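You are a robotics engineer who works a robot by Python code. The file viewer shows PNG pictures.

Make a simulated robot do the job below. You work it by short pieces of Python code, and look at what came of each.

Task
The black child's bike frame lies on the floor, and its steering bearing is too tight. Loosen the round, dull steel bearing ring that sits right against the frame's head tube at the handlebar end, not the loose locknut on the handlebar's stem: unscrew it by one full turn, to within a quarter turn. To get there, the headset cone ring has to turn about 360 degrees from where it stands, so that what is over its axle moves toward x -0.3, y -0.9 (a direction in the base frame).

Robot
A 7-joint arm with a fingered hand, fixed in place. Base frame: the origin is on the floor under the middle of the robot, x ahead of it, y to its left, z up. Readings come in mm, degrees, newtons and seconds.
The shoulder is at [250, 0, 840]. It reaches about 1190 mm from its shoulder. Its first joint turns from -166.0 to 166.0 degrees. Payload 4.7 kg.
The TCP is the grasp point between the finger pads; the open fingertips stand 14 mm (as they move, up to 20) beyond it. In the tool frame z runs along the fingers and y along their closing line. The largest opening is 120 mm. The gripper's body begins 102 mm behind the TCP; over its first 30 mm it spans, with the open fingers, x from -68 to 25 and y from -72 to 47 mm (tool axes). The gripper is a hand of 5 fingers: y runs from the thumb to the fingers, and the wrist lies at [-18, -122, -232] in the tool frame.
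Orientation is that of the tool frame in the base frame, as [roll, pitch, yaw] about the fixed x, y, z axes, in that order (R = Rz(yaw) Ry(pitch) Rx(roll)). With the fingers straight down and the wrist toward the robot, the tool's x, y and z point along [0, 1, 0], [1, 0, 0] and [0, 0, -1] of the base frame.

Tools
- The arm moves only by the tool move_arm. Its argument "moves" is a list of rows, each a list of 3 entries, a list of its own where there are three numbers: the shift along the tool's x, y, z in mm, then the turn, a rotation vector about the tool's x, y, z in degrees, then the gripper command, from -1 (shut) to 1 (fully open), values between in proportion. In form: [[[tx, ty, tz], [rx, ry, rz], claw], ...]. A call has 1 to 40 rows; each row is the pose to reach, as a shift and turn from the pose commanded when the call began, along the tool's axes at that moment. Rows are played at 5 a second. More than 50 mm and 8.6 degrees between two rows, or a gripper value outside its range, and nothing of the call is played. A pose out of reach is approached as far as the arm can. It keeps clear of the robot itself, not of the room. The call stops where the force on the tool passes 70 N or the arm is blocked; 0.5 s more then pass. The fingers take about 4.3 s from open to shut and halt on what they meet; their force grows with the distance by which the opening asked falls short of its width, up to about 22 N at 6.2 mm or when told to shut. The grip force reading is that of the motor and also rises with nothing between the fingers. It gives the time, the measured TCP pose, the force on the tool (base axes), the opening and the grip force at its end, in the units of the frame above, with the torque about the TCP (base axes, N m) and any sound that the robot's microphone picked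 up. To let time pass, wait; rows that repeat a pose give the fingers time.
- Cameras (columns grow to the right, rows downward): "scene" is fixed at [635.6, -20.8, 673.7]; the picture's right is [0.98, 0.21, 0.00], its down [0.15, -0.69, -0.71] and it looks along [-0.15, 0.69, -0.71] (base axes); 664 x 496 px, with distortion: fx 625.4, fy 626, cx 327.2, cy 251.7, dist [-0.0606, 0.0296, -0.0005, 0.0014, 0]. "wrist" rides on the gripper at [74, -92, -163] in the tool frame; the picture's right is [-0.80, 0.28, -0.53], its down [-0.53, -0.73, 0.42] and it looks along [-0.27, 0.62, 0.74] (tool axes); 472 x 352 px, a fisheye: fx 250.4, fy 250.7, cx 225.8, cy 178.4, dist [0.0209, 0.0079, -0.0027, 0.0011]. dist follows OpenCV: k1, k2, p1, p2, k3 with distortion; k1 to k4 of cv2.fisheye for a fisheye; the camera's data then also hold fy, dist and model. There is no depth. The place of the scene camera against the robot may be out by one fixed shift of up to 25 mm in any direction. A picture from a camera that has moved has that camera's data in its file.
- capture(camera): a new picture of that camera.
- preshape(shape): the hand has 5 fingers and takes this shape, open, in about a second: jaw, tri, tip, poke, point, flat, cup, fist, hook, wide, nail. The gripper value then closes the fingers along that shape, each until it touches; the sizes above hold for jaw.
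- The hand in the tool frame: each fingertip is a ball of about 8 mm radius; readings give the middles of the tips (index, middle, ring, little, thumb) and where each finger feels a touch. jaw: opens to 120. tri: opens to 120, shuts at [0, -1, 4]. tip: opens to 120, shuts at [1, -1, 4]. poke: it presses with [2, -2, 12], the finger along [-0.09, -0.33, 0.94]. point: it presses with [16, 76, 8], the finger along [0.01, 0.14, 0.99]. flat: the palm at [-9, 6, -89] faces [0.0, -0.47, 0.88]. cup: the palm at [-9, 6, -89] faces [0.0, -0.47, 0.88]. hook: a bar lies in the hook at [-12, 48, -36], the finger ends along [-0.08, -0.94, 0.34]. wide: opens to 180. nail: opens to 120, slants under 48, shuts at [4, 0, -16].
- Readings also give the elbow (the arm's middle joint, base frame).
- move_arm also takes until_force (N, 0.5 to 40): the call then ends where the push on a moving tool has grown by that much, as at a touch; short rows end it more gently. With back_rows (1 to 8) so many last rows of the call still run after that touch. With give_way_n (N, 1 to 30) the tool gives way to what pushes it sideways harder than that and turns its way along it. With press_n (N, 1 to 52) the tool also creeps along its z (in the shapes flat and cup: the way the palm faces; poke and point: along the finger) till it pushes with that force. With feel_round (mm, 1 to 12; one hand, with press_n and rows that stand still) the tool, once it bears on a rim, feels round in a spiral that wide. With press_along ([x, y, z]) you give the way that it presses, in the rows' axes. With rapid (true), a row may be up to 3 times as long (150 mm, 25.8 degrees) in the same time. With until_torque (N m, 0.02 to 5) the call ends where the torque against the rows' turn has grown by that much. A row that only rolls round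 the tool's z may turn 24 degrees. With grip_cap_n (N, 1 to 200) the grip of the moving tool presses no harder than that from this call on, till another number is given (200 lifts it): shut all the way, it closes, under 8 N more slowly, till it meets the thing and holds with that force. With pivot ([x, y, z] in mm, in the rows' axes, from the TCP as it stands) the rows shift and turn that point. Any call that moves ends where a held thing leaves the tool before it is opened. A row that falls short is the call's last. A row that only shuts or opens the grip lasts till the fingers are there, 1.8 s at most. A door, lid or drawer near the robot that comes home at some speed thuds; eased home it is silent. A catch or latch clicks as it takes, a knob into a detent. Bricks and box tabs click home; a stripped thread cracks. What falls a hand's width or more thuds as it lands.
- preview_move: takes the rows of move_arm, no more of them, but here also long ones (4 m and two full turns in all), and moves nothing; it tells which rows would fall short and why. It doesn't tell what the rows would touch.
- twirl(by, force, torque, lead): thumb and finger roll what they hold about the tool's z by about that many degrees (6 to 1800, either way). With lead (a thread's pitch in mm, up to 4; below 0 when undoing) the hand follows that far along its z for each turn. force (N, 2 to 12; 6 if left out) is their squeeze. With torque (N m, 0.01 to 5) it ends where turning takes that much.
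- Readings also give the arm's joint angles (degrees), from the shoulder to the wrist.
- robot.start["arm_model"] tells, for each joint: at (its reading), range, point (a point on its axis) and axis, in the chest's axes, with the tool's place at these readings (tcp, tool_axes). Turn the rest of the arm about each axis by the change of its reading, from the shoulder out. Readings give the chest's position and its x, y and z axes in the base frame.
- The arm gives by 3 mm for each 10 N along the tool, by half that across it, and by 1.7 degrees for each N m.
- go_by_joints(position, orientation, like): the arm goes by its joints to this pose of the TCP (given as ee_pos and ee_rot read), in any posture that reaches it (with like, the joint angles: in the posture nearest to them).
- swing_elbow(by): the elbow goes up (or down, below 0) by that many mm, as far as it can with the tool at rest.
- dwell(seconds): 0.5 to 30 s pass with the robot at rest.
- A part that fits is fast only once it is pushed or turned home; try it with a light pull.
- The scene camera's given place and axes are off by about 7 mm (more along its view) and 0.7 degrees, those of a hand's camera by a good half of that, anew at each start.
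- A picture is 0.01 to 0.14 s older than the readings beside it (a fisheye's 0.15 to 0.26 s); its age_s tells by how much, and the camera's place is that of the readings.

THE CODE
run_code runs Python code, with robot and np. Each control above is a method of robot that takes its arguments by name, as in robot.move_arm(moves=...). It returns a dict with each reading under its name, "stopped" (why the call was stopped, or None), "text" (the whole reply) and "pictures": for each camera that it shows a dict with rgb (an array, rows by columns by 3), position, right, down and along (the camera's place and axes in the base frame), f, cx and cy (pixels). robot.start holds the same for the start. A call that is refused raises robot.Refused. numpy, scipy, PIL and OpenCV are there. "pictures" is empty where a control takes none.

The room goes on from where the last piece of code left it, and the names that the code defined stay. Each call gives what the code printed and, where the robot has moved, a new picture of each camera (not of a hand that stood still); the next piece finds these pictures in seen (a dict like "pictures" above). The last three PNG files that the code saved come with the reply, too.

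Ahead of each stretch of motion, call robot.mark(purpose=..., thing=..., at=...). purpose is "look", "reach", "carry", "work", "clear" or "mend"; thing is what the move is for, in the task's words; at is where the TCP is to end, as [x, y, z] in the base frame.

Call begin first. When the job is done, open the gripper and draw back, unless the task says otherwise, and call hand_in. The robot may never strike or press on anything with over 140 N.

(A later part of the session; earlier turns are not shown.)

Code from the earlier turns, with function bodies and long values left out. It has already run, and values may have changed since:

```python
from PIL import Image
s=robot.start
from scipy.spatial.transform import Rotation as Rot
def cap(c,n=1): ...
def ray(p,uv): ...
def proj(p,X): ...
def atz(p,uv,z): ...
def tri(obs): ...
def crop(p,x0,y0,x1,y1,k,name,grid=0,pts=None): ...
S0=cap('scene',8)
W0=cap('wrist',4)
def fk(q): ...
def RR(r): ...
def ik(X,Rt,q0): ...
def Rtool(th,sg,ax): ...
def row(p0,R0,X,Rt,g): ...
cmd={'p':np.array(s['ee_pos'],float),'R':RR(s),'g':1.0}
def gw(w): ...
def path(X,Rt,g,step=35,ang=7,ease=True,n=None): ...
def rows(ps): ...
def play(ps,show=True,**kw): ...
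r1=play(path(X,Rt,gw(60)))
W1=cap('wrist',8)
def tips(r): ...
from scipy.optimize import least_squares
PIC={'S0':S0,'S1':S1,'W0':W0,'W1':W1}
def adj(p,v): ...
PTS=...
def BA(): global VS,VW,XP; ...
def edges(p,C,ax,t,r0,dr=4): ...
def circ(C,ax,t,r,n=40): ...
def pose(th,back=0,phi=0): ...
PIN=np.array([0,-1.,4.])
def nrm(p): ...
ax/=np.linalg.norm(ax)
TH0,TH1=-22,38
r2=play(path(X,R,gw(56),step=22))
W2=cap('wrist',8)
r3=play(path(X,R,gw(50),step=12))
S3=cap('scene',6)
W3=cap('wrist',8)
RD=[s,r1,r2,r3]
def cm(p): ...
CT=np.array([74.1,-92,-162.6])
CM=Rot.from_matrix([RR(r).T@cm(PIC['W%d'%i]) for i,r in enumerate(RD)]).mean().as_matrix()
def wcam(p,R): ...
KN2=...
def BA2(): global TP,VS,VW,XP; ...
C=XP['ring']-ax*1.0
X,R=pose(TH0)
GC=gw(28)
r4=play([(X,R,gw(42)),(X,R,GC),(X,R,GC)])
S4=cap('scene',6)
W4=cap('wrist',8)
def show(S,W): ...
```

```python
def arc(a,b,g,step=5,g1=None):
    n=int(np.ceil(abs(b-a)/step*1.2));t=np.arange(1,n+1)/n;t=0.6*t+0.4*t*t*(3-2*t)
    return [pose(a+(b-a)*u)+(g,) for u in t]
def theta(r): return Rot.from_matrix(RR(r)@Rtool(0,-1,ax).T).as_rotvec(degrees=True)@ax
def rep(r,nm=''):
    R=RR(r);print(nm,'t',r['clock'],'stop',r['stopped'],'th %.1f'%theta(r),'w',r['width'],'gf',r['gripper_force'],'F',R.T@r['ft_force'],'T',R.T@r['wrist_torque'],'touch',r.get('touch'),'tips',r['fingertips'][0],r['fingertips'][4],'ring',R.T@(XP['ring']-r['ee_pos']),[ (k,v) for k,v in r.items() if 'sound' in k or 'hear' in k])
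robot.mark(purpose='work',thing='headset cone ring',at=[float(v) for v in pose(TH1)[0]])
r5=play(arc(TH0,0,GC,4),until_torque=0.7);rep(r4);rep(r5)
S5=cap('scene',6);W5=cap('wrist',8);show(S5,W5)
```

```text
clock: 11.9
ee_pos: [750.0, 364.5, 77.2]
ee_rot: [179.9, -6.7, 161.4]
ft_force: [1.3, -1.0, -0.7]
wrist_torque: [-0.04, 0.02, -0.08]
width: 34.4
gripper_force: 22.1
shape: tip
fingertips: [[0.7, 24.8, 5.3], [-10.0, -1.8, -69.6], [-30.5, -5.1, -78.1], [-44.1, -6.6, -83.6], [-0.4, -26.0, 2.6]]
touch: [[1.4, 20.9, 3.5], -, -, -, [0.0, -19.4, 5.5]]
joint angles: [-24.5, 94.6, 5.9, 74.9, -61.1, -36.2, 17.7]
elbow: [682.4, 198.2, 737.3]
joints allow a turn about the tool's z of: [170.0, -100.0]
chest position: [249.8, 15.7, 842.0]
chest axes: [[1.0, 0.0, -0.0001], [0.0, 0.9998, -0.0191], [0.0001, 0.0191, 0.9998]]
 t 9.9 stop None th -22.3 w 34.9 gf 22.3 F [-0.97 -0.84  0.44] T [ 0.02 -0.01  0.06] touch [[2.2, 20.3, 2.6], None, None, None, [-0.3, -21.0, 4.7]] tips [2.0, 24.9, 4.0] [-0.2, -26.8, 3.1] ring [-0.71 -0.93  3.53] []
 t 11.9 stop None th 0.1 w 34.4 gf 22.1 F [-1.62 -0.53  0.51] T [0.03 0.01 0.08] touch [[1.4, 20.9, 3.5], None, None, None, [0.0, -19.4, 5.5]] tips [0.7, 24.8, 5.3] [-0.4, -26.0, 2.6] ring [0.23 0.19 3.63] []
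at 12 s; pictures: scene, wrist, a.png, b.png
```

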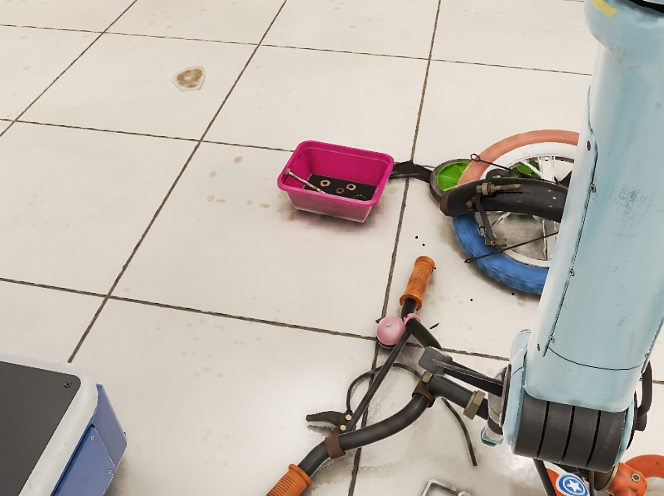

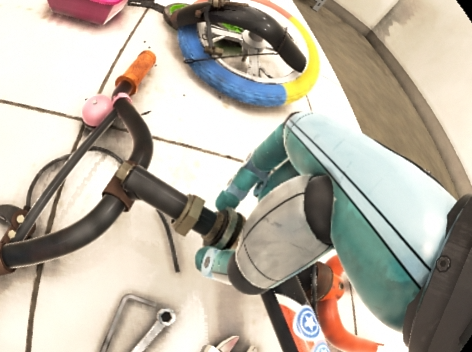

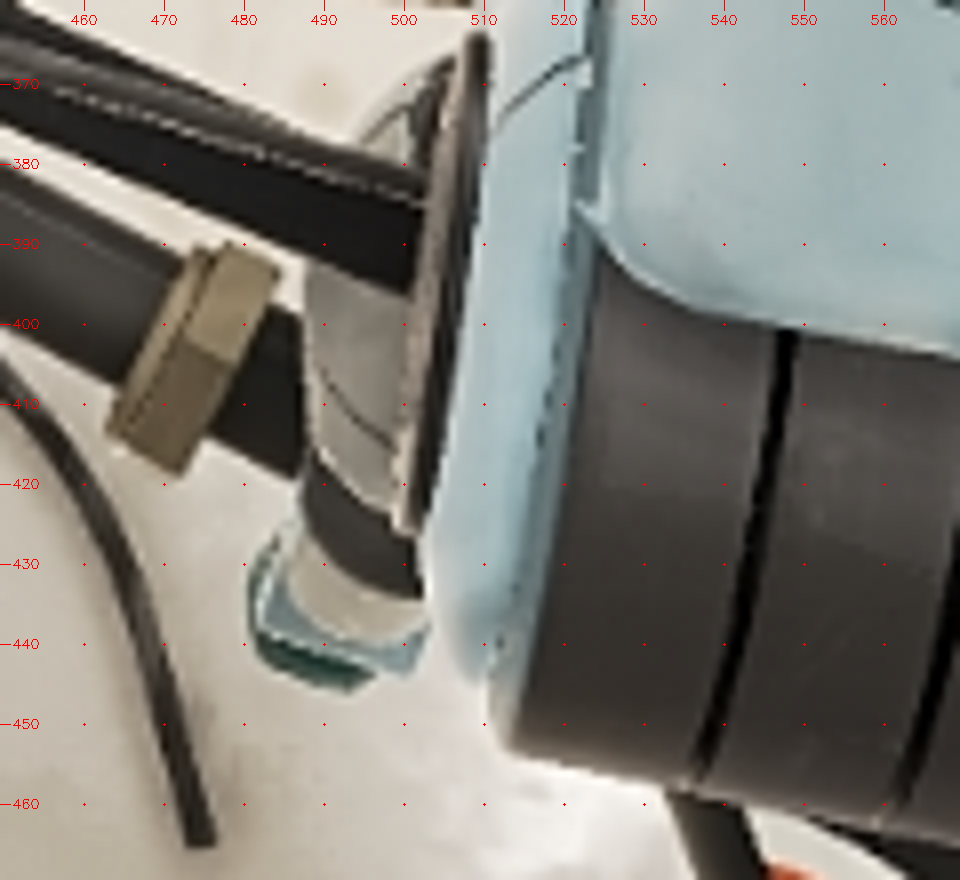

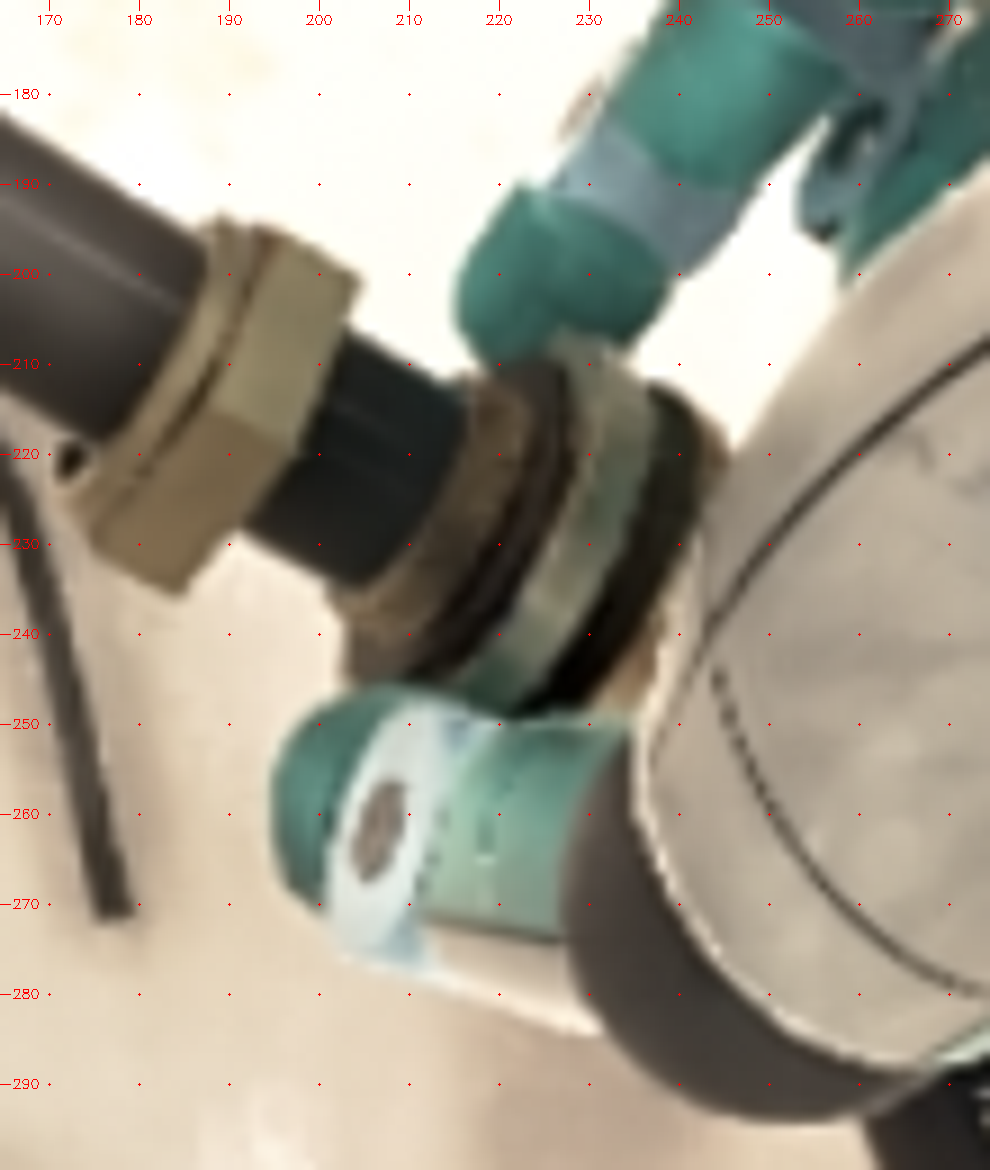

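```python
pts=[]
for th in(20,30,38):
    X,R=pose(th)
    for v in([-18,-122,-232],[74,-92,-163],[-68,-79,-154],[-18,-122-55,-232+30],[-78,-122-55,-232+30]):
        pts.append(X+R@np.array(v));print(th,v,pts[-1])
pts=np.array(pts);fl=pts.copy();fl[:,2]=0
crop(W0,260,220,472,352,6,'a.png',20,proj(adj(W0,VW),np.r_[pts[10:],fl[10:]]))
for uv in((341,290),(341,341),(371,314),(385,330)):print(uv,atz(adj(W0,VW),uv,0))
for uv in((220,326),(220,350)):print(uv,atz(adj(W1,VW),uv,95))
crop(W5,0,0,472,352,3,'b.png',40)
```

```text
20 [-18, -122, -232] [723.59 168.48 250.76]
20 [74, -92, -163] [647.41 248.72 207.36]
20 [-68, -79, -154] [785.51 218.45 186.71]
20 [-18, -177, -202] [705.17 130.97 204.09]
20 [-78, -177, -202] [761.65 112.   197.05]
30 [-18, -122, -232] [710.5  142.96 214.52]
30 [74, -92, -163] [638.18 231.06 180.87]
30 [-68, -79, -154] [776.73 201.13 162.92]
30 [-18, -177, -202] [694.15 114.02 161.4 ]
30 [-78, -177, -202] [750.64  95.04 154.36]
38 [-18, -122, -232] [701.2  127.24 182.33]
38 [74, -92, -163] [631.66 220.36 157.48]
38 [-68, -79, -154] [770.47 190.37 141.72]
38 [-18, -177, -202] [686.89 105.81 125.23]
38 [-78, -177, -202] [743.37  86.84 118.19]
(341, 290) [710.82  80.37   0.  ]
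(341, 341) [563.01  51.77   0.  ]
(371, 314) [ 678.54 -117.37    0.  ]
(385, 330) [ 640.59 -240.      0.  ]
(220, 326) [825.69 255.59  95.  ]
(220, 350) [831.13 218.4   95.  ]
at 12 s; pictures: a.png, b.png
```

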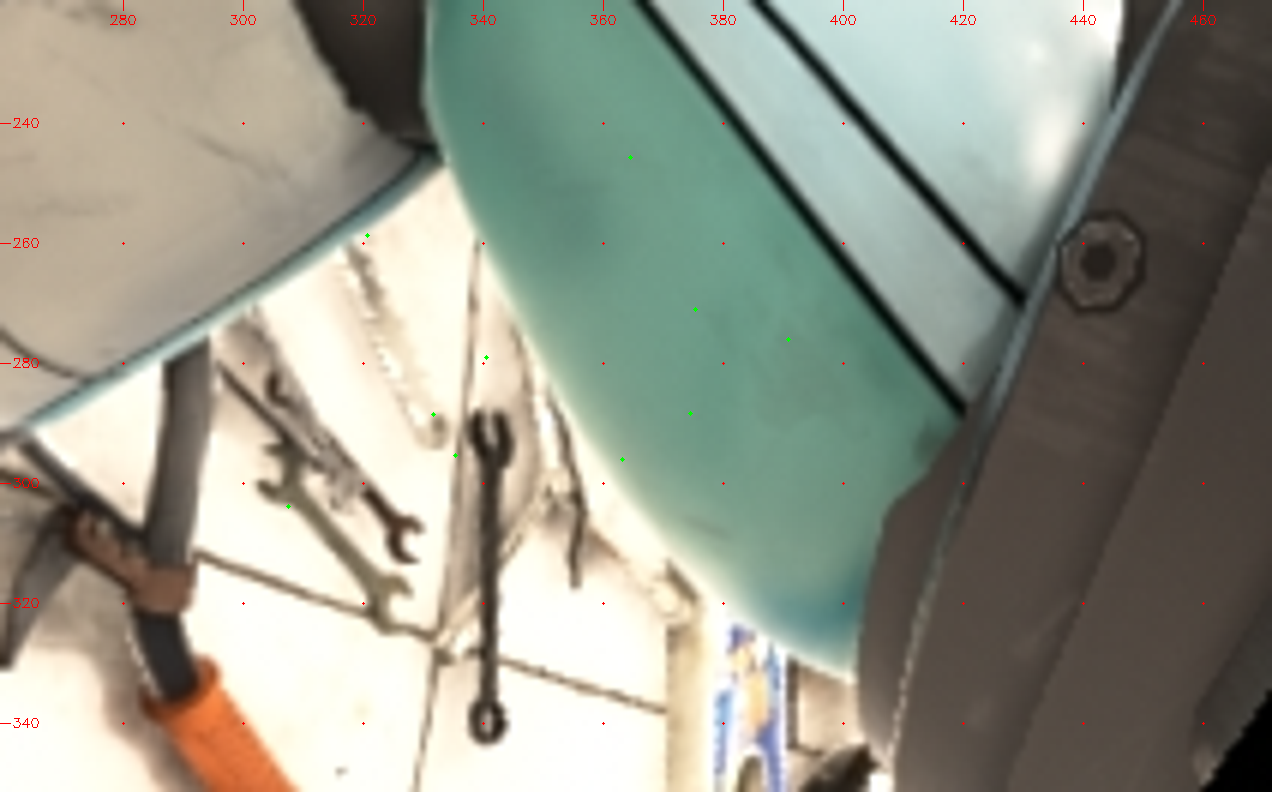

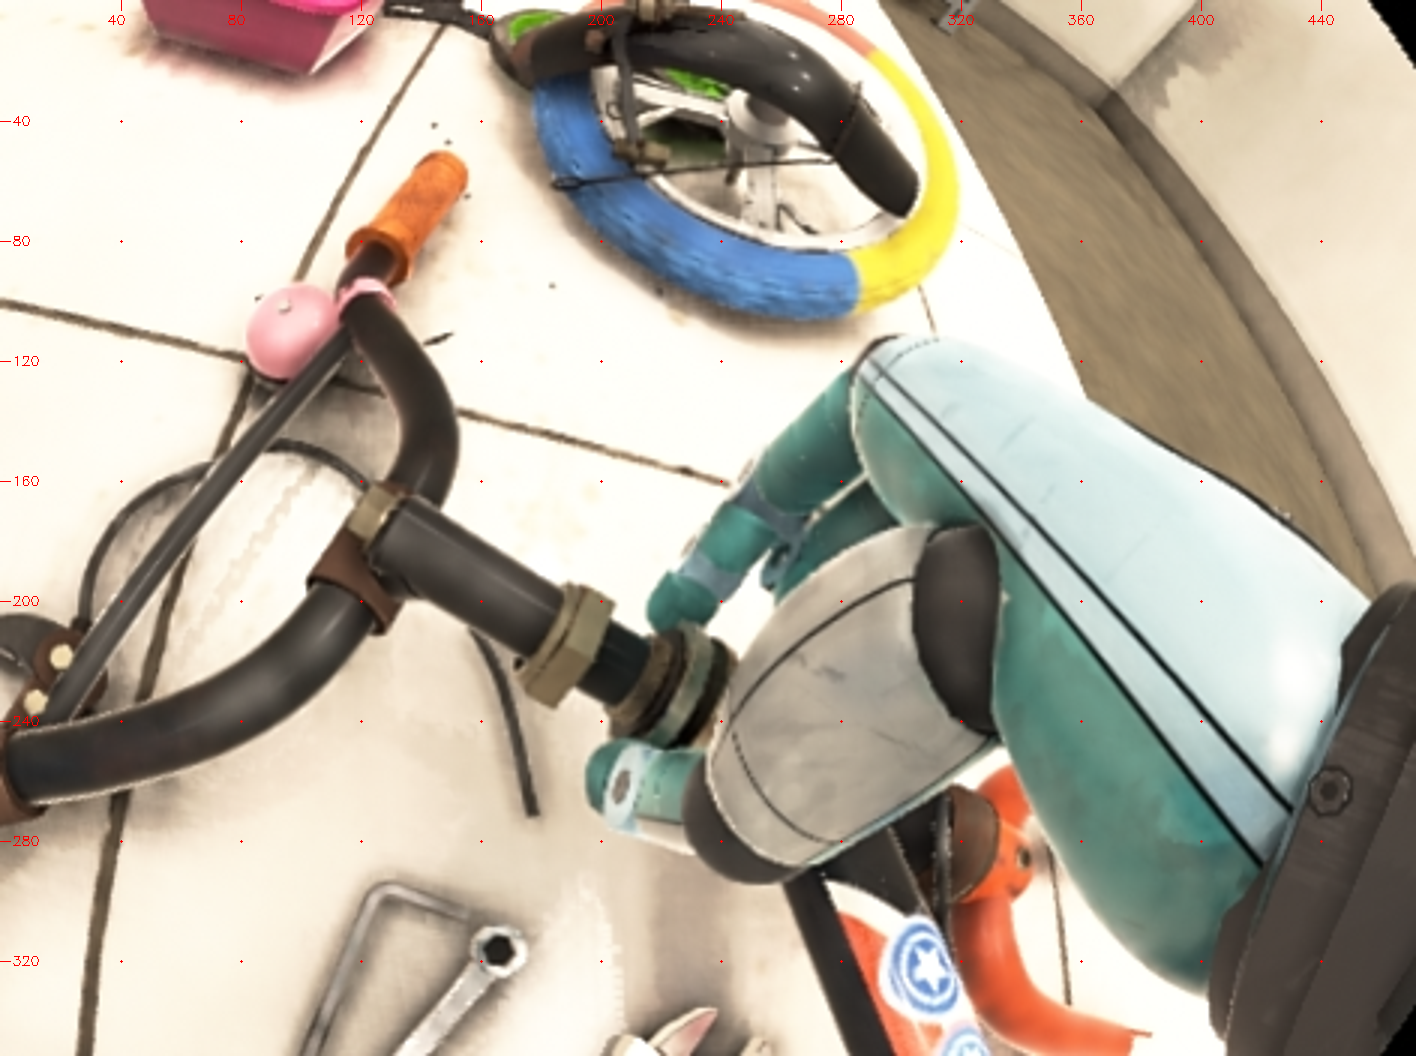

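```python
TH1=34;THA=-27
print(robot.preview_move(moves=rows(arc(0,TH1,GC,6)+arc(TH1,THA,GC,5)))['text'])
robot.mark(purpose='work',thing='headset cone ring',at=[float(v) for v in pose(TH1)[0]])
r6=play(arc(0,TH1,GC,4.5),until_torque=0.7);rep(r6)
S6=cap('scene',2);W6=cap('wrist',8);crop(W6,165,170,275,300,9,'b.png',10)
TOT=[theta(r6)-theta(r4)];print(TOT)
```

```text
every row is in reach
fingertips at the last pose, as now bent (base frame): [[753.0, 387.0, 60.0], [775.0, 390.0, 137.0], [795.0, 384.0, 143.0], [809.0, 380.0, 148.0], [742.0, 343.0, 85.0]]
clock: 14.3
ee_pos: [747.8, 361.8, 76.9]
ee_rot: [146.3, -6.5, 161.5]
ft_force: [3.9, 1.5, 0.2]
wrist_torque: [-0.03, -0.01, -0.01]
width: 33.8
gripper_force: 21.0
shape: tip
fingertips: [[-0.4, 24.9, 3.6], [-10.0, -1.8, -69.6], [-30.5, -5.1, -78.1], [-44.1, -6.6, -83.6], [-0.4, -26.0, 2.6]]
touch: [[-0.3, 19.7, 2.8], -, -, -, [-1.0, -20.0, 5.8]]
joint angles: [-16.0, 108.3, 3.9, 69.2, -57.5, -72.7, 5.9]
elbow: [674.9, 123.5, 632.2]
joints allow a turn about the tool's z of: [150.0, -170.0]
chest position: [250.2, 16.3, 843.6]
chest axes: [[1.0, 0.0, -0.0001], [0.0, 0.9998, -0.0186], [0.0001, 0.0186, 0.9998]]
 t 14.3 stop None th 33.7 w 33.8 gf 21.0 F [-3.18  2.53  1.01] T [ 0.02 -0.02  0.  ] touch [[-0.3, 19.7, 2.8], None, None, None, [-1.0, -20.0, 5.8]] tips [-0.4, 24.9, 3.6] [-0.4, -26.0, 2.6] ring [-0.95  1.11  4.57] []
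[np.float64(56.0000679595712)]
at 14 s; pictures: scene, wrist, b.png
```

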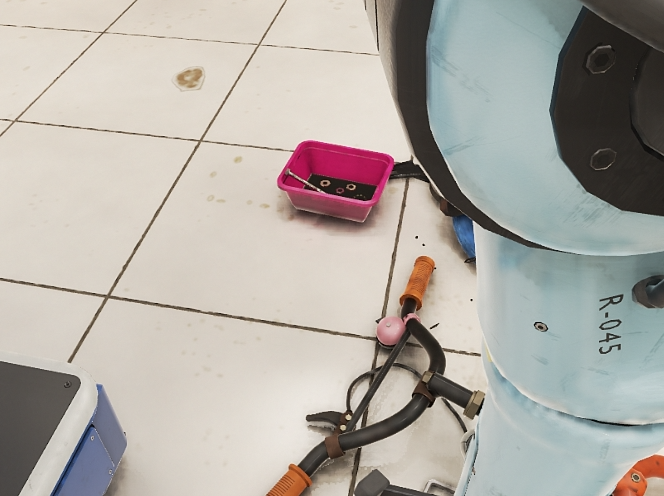

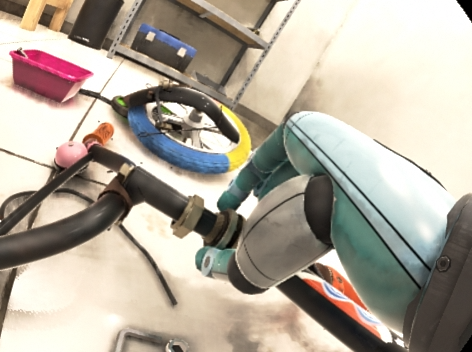

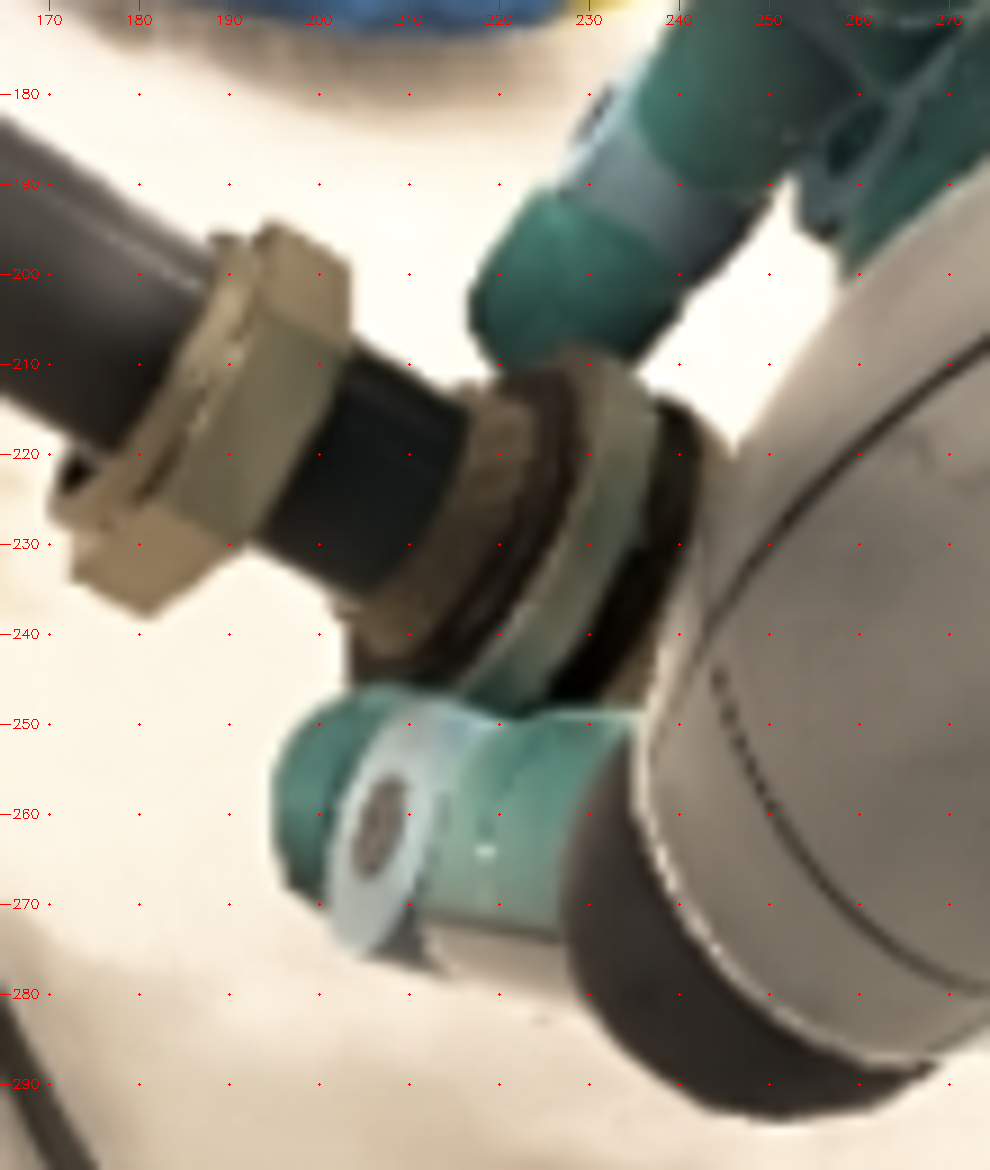

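```python
def pose(th,back=0):
    R=Rtool(th,-1,ax);u=(th+22)/56
    return C+ax*(0.2+0.6*u)-R@(PIN+[0,-0.4*max(0,th/34),back]),R
def regrip():
    robot.mark(purpose='reach',thing='headset cone ring',at=[float(v) for v in pose(THA)[0]])
    ps=[(cmd['p'],cmd['R'],gw(52))]
    sw=arc(TH1,THA,gw(56),7.5);sw[-1]=sw[-1][:2]+(gw(52),)
    ra=play(ps+sw,show=False);rep(ra,'back')
    return ra
def grip():
    X,R=pose(THA)
    rb=play([(X,R,GC),(X,R,GC)],show=False);rep(rb,'grip');return rb
ra=regrip()
Wa=cap('wrist',8);crop(Wa,165,170,275,300,7,'a.png',10);print(ra['joint angles'])
if not ra['stopped'] and np.linalg.norm(ra['ft_force'])<4:
    rb=grip();Wb=cap('wrist',8);crop(Wb,165,170,275,300,7,'b.png',10)
```

```text
back t 18.1 stop None th -27.1 w 51.3 gf 0.0 F [-0.79  0.16  0.72] T [ 0.    0.01 -0.  ] touch None tips [0.1, 33.9, 4.7] [0.8, -36.1, 3.9] ring [-1.92 -2.52  3.83] []
[-32.2, 101.3, -9.3, 71.6, -133.9, -17.5, 97.3]
grip t 19.8 stop None th -27.1 w 34.1 gf 21.7 F [ 1.09 -0.81  1.13] T [ 0.01 -0.02  0.02] touch [[0.0, 18.9, 3.7], None, None, None, [0.5, -20.0, 2.8]] tips [-0.2, 23.5, 3.6] [0.3, -25.7, 2.9] ring [-2.88  0.03  2.28] []
at 20 s; pictures: scene, wrist, a.png, b.png
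```

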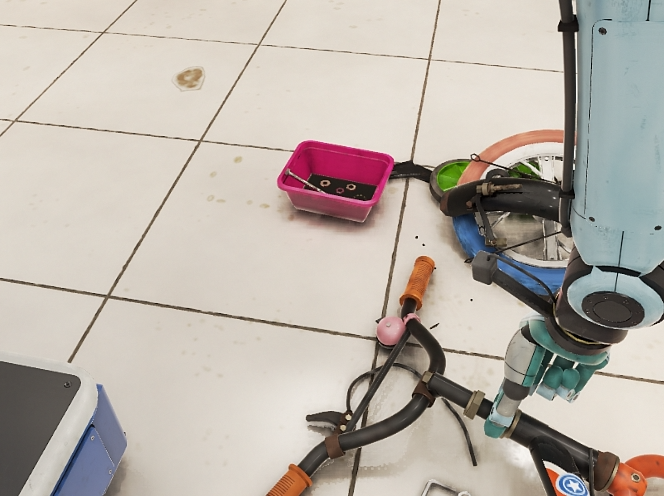

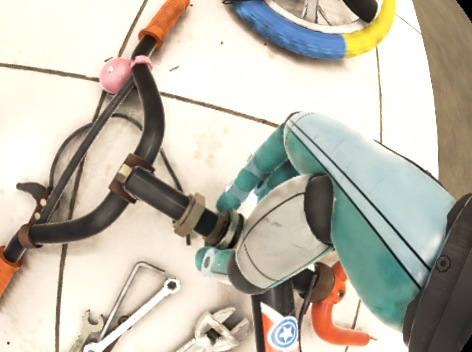

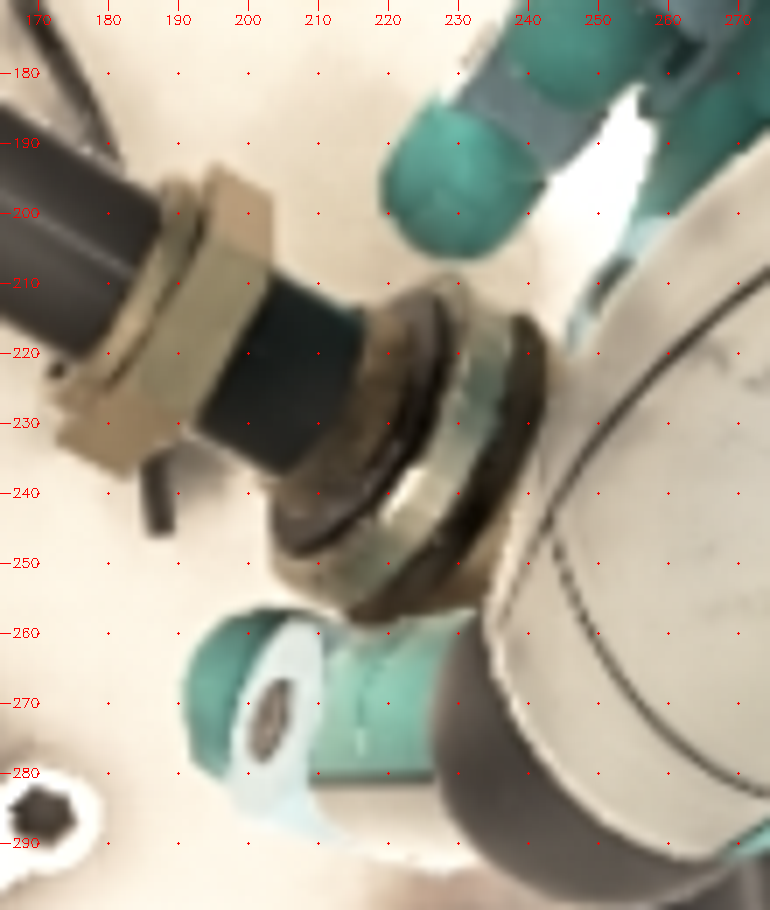

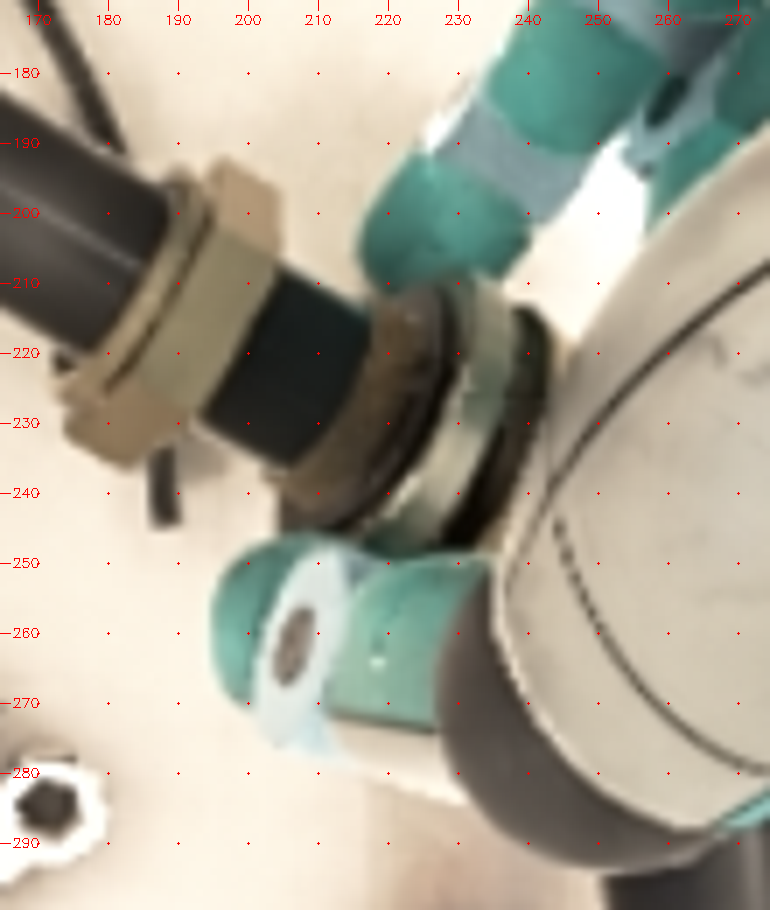

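```python
def stroke(rb,end=None):
    end=TH1 if end is None else end
    robot.mark(purpose='work',thing='headset cone ring',at=[float(v) for v in pose(end)[0]])
    rc=play(arc(THA,end,GC,5.5),show=False,until_torque=0.6);rep(rc,'turn')
    TOT.append(theta(rc)-theta(rb));print(np.array(TOT),sum(TOT));return rc
rc=stroke(rb);Wc=cap('wrist',8);crop(Wc,165,170,275,300,7,'a.png',10)
HIST=[(Wa,Wb,Wc)];print(rc['text'])
```

```text
turn t 23.1 stop None th 33.6 w 33.6 gf 20.1 F [3.8  1.97 1.58] T [ 0.07  0.   -0.03] touch [[1.2, 20.1, 5.2], None, None, None, [-0.3, -18.4, 2.4]] tips [1.0, 24.9, 4.9] [-0.2, -25.3, 2.9] ring [0.17 0.56 2.54] []
[56.   60.68] 116.67582061391357
clock: 23.1
ee_pos: [749.2, 363.0, 75.4]
ee_rot: [146.4, -6.4, 161.4]
ft_force: [-2.8, 3.6, 0.2]
wrist_torque: [-0.07, 0.01, 0.03]
width: 33.6
gripper_force: 20.1
shape: tip
fingertips: [[1.0, 24.9, 4.9], [-10.8, -2.8, -70.2], [-30.0, -5.1, -77.4], [-43.6, -6.5, -84.2], [-0.2, -25.3, 2.9]]
touch: [[1.2, 20.1, 5.2], -, -, -, [-0.3, -18.4, 2.4]]
joint angles: [-16.0, 107.3, 6.1, 67.8, -57.4, -72.5, 6.1]
elbow: [674.2, 120.2, 631.9]
joints allow a turn about the tool's z of: [150.0, -170.0]
chest position: [250.5, 15.1, 842.4]
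chest axes: [[1.0, 0.0001, 0.0], [-0.0001, 0.9998, -0.0187], [0.0, 0.0187, 0.9998]]
at 23 s; pictures: scene, wrist, a.png
```

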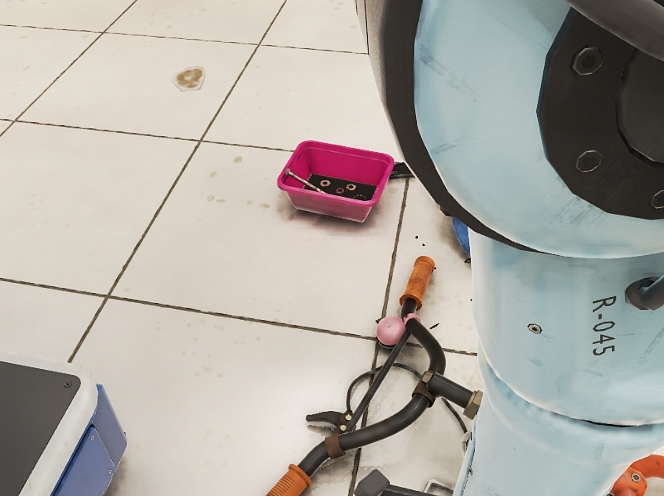

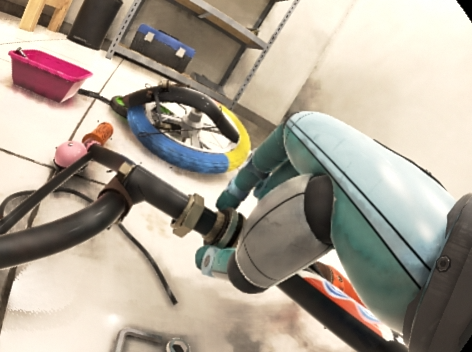

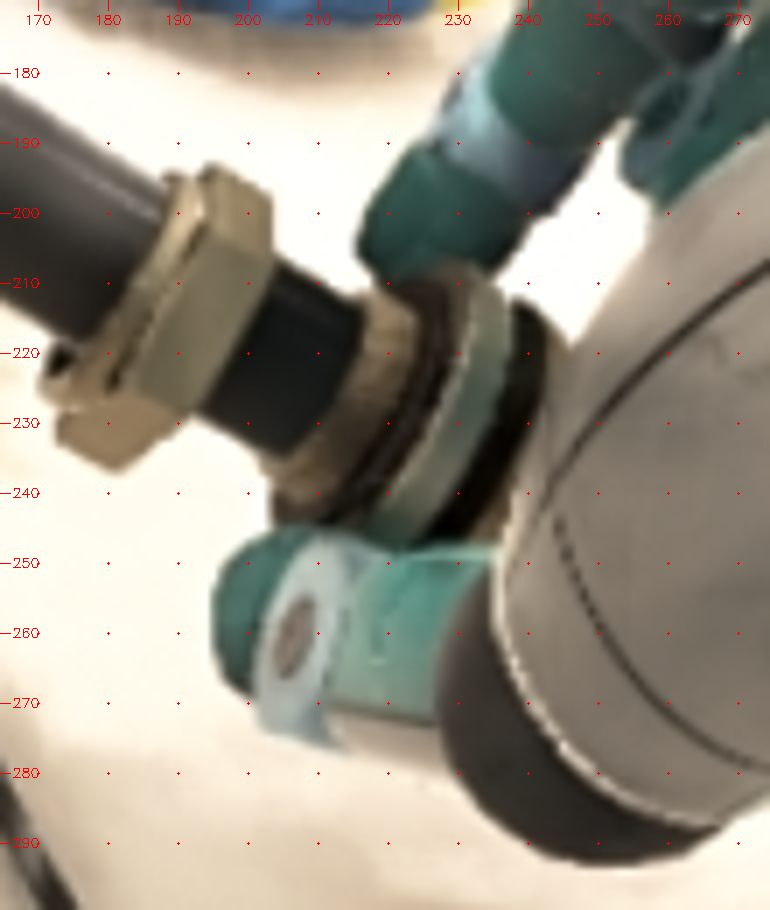

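```python
def pose(th,back=0):
    R=Rtool(th,-1,ax);u=(th+27)/61
    return C+ax*(0.9-0.2*u)-R@(PIN+[0,-0.6*max(0,th/34),back]),R
def cycle(end=None):
    ra=regrip();Wa=cap('wrist',8)
    if ra['stopped'] or np.linalg.norm(ra['ft_force'])>4 or ra.get('touch'): return False
    rb=grip();Wb=cap('wrist',8)
    t=rb.get('touch')
    if rb['stopped'] or not t or t[0] is None or t[4] is None or not 32<rb['width']<38: return False
    rc=stroke(rb,end);Wc=cap('wrist',8);HIST.append((Wa,Wb,Wc))
    return not rc['stopped'] and np.linalg.norm(rc['wrist_torque'])<0.25 and rc['width']>31
def sheet(name='a.png'):
    Image.fromarray(np.concatenate([np.concatenate([np.array(Image.fromarray(w['rgb'][190:275,180:255]).resize((375,425),Image.BICUBIC)) for w in h],0) for h in HIST],1)).save(name)
for i in range(2):
    if not cycle(): print('halt');break
sheet()
```

```text
back t 27.6 stop None th -27.0 w 51.3 gf 0.0 F [-0.44  0.71 -0.08] T [-0.01  0.   -0.03] touch None tips [-0.1, 33.9, 5.2] [0.6, -34.7, 3.9] ring [-0.12 -1.03  2.97] []
grip t 29.2 stop None th -27.0 w 36.6 gf 22.3 F [-0.69 -1.77  0.13] T [-0.05 -0.02  0.05] touch [[0.1, 21.3, 6.1], None, None, None, [0.5, -19.8, 2.2]] tips [1.2, 25.3, 4.0] [0.2, -25.3, 2.8] ring [-0.16 -1.01  2.73] []
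turn t 32.6 stop None th 33.8 w 35.3 gf 21.4 F [-0.93 -2.69 -1.33] T [ 0.08  0.02 -0.01] touch [[1.2, 20.1, 5.2], None, None, None, [0.3, -19.6, 2.3]] tips [1.4, 25.3, 3.1] [0.2, -25.3, 2.8] ring [-1.53  0.21  4.14] []
[56.   60.68 60.74] 177.4169709757202
back t 36.5 stop None th -27.2 w 50.4 gf 0.1 F [ 0.29  0.17 -0.16] T [-0.04  0.   -0.03] touch None tips [0.2, 33.7, 5.2] [0.0, -34.9, 3.9] ring [ 2.11 -0.77  2.01] []
grip t 38.2 stop None th -27.2 w 35.0 gf 22.0 F [ 1.23 -0.97  0.89] T [ 0.    0.04 -0.01] touch [[-1.4, 20.6, 2.9], None, None, None, [-0.1, -19.7, 4.8]] tips [-1.1, 25.8, 3.6] [0.2, -27.3, 3.4] ring [ 0.73 -0.72  2.03] []
turn t 41.6 stop None th 33.9 w 34.0 gf 22.1 F [-0.03  1.5   1.  ] T [ 0.01  0.01 -0.02] touch [[0.6, 20.1, 2.8], None, None, None, [-0.4, -20.0, 5.4]] tips [0.2, 25.3, 4.1] [0.2, -25.9, 2.9] ring [-0.32  0.53  4.28] []
[56.   60.68 60.74 61.09] 238.50554978878498
at 42 s; pictures: scene, wrist, a.png
```

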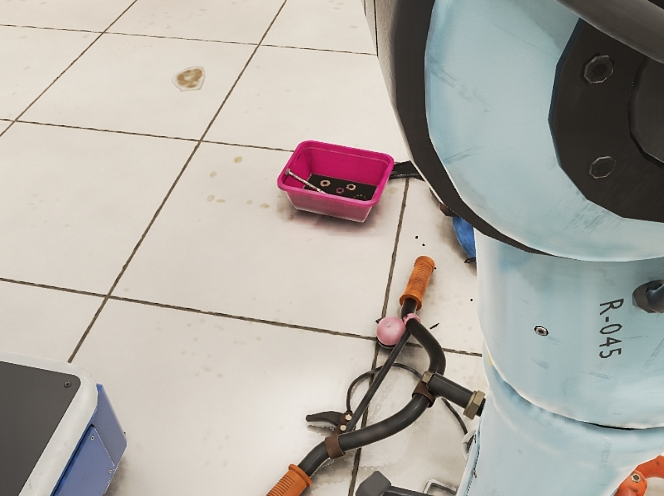

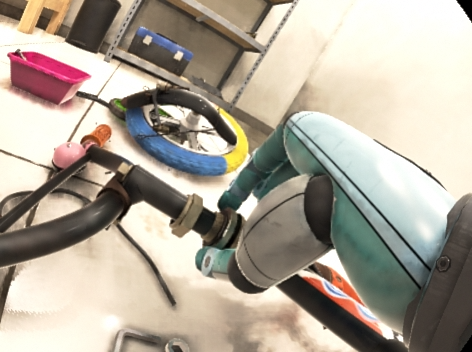

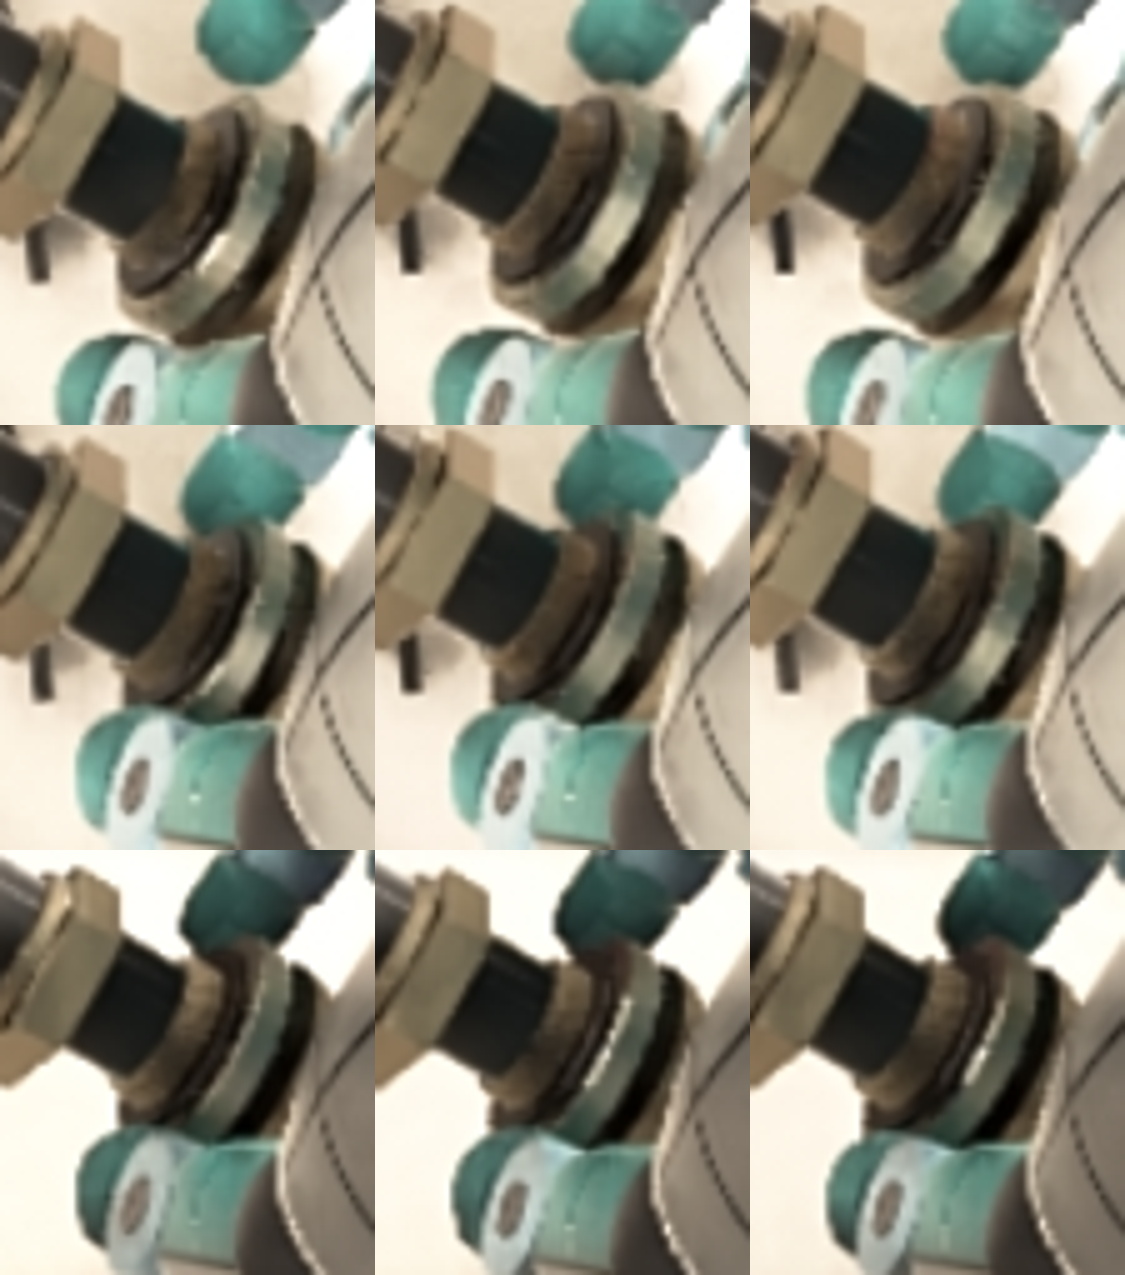

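```python
for i in range(2):
    if not cycle(): print('halt');break
sheet()
```

```text
back t 45.6 stop None th -27.0 w 51.1 gf 0.0 F [-1.07 -0.23 -0.59] T [ 0.02  0.03 -0.02] touch None tips [0.4, 33.4, 3.9] [0.1, -35.0, 4.1] ring [-1.04 -1.61  3.48] []
grip t 47.2 stop None th -27.0 w 34.4 gf 22.4 F [ 1.39 -1.21  1.26] T [-0.01 -0.04 -0.04] touch [[-0.2, 19.8, 3.9], None, None, None, [-0.2, -20.1, 3.3]] tips [-0.2, 24.9, 4.0] [0.5, -26.3, 3.4] ring [-1.34 -1.11  3.07] []
turn t 50.6 stop None th 33.9 w 33.2 gf 18.4 F [ 0.64 -0.07  0.28] T [ 0.03 -0.01 -0.04] touch [[0.0, 18.9, 3.6], None, None, None, [0.4, -19.7, 2.4]] tips [-0.2, 24.9, 4.0] [0.5, -26.3, 3.4] ring [-1.73  0.19  3.01] []
[56.   60.68 60.74 61.09 60.84] 299.3471027648044
back t 54.5 stop None th -27.0 w 51.0 gf 0.0 F [-0.23 -0.28  0.22] T [ 0.01  0.03 -0.03] touch None tips [0.7, 34.3, 4.1] [-0.2, -34.8, 4.1] ring [1.08 0.27 2.46] []
grip t 56.1 stop None th -27.0 w 37.7 gf 21.9 F [-0.43 -1.25  0.47] T [-0.    0.    0.01] touch [[-0.3, 20.8, 4.4], None, None, None, [-0.3, -19.4, 1.8]] tips [-0.4, 26.5, 3.9] [0.2, -26.4, 2.7] ring [0.71 0.32 2.28] []
turn t 59.6 stop None th 33.9 w 35.7 gf 21.4 F [-2.62 -5.2   2.33] T [ 0.06 -0.01  0.02] touch [[1.0, 19.0, 5.3], None, None, None, [-0.5, -20.1, 1.7]] tips [0.5, 24.2, 3.9] [0.0, -27.4, 2.7] ring [-0.86  0.33  3.95] []
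[56.   60.68 60.74 61.09 60.84 60.87] 360.2122404595437
at 60 s; hardest press of base, trunk or arm so far: 33 N; pictures: scene, wrist, a.png
```

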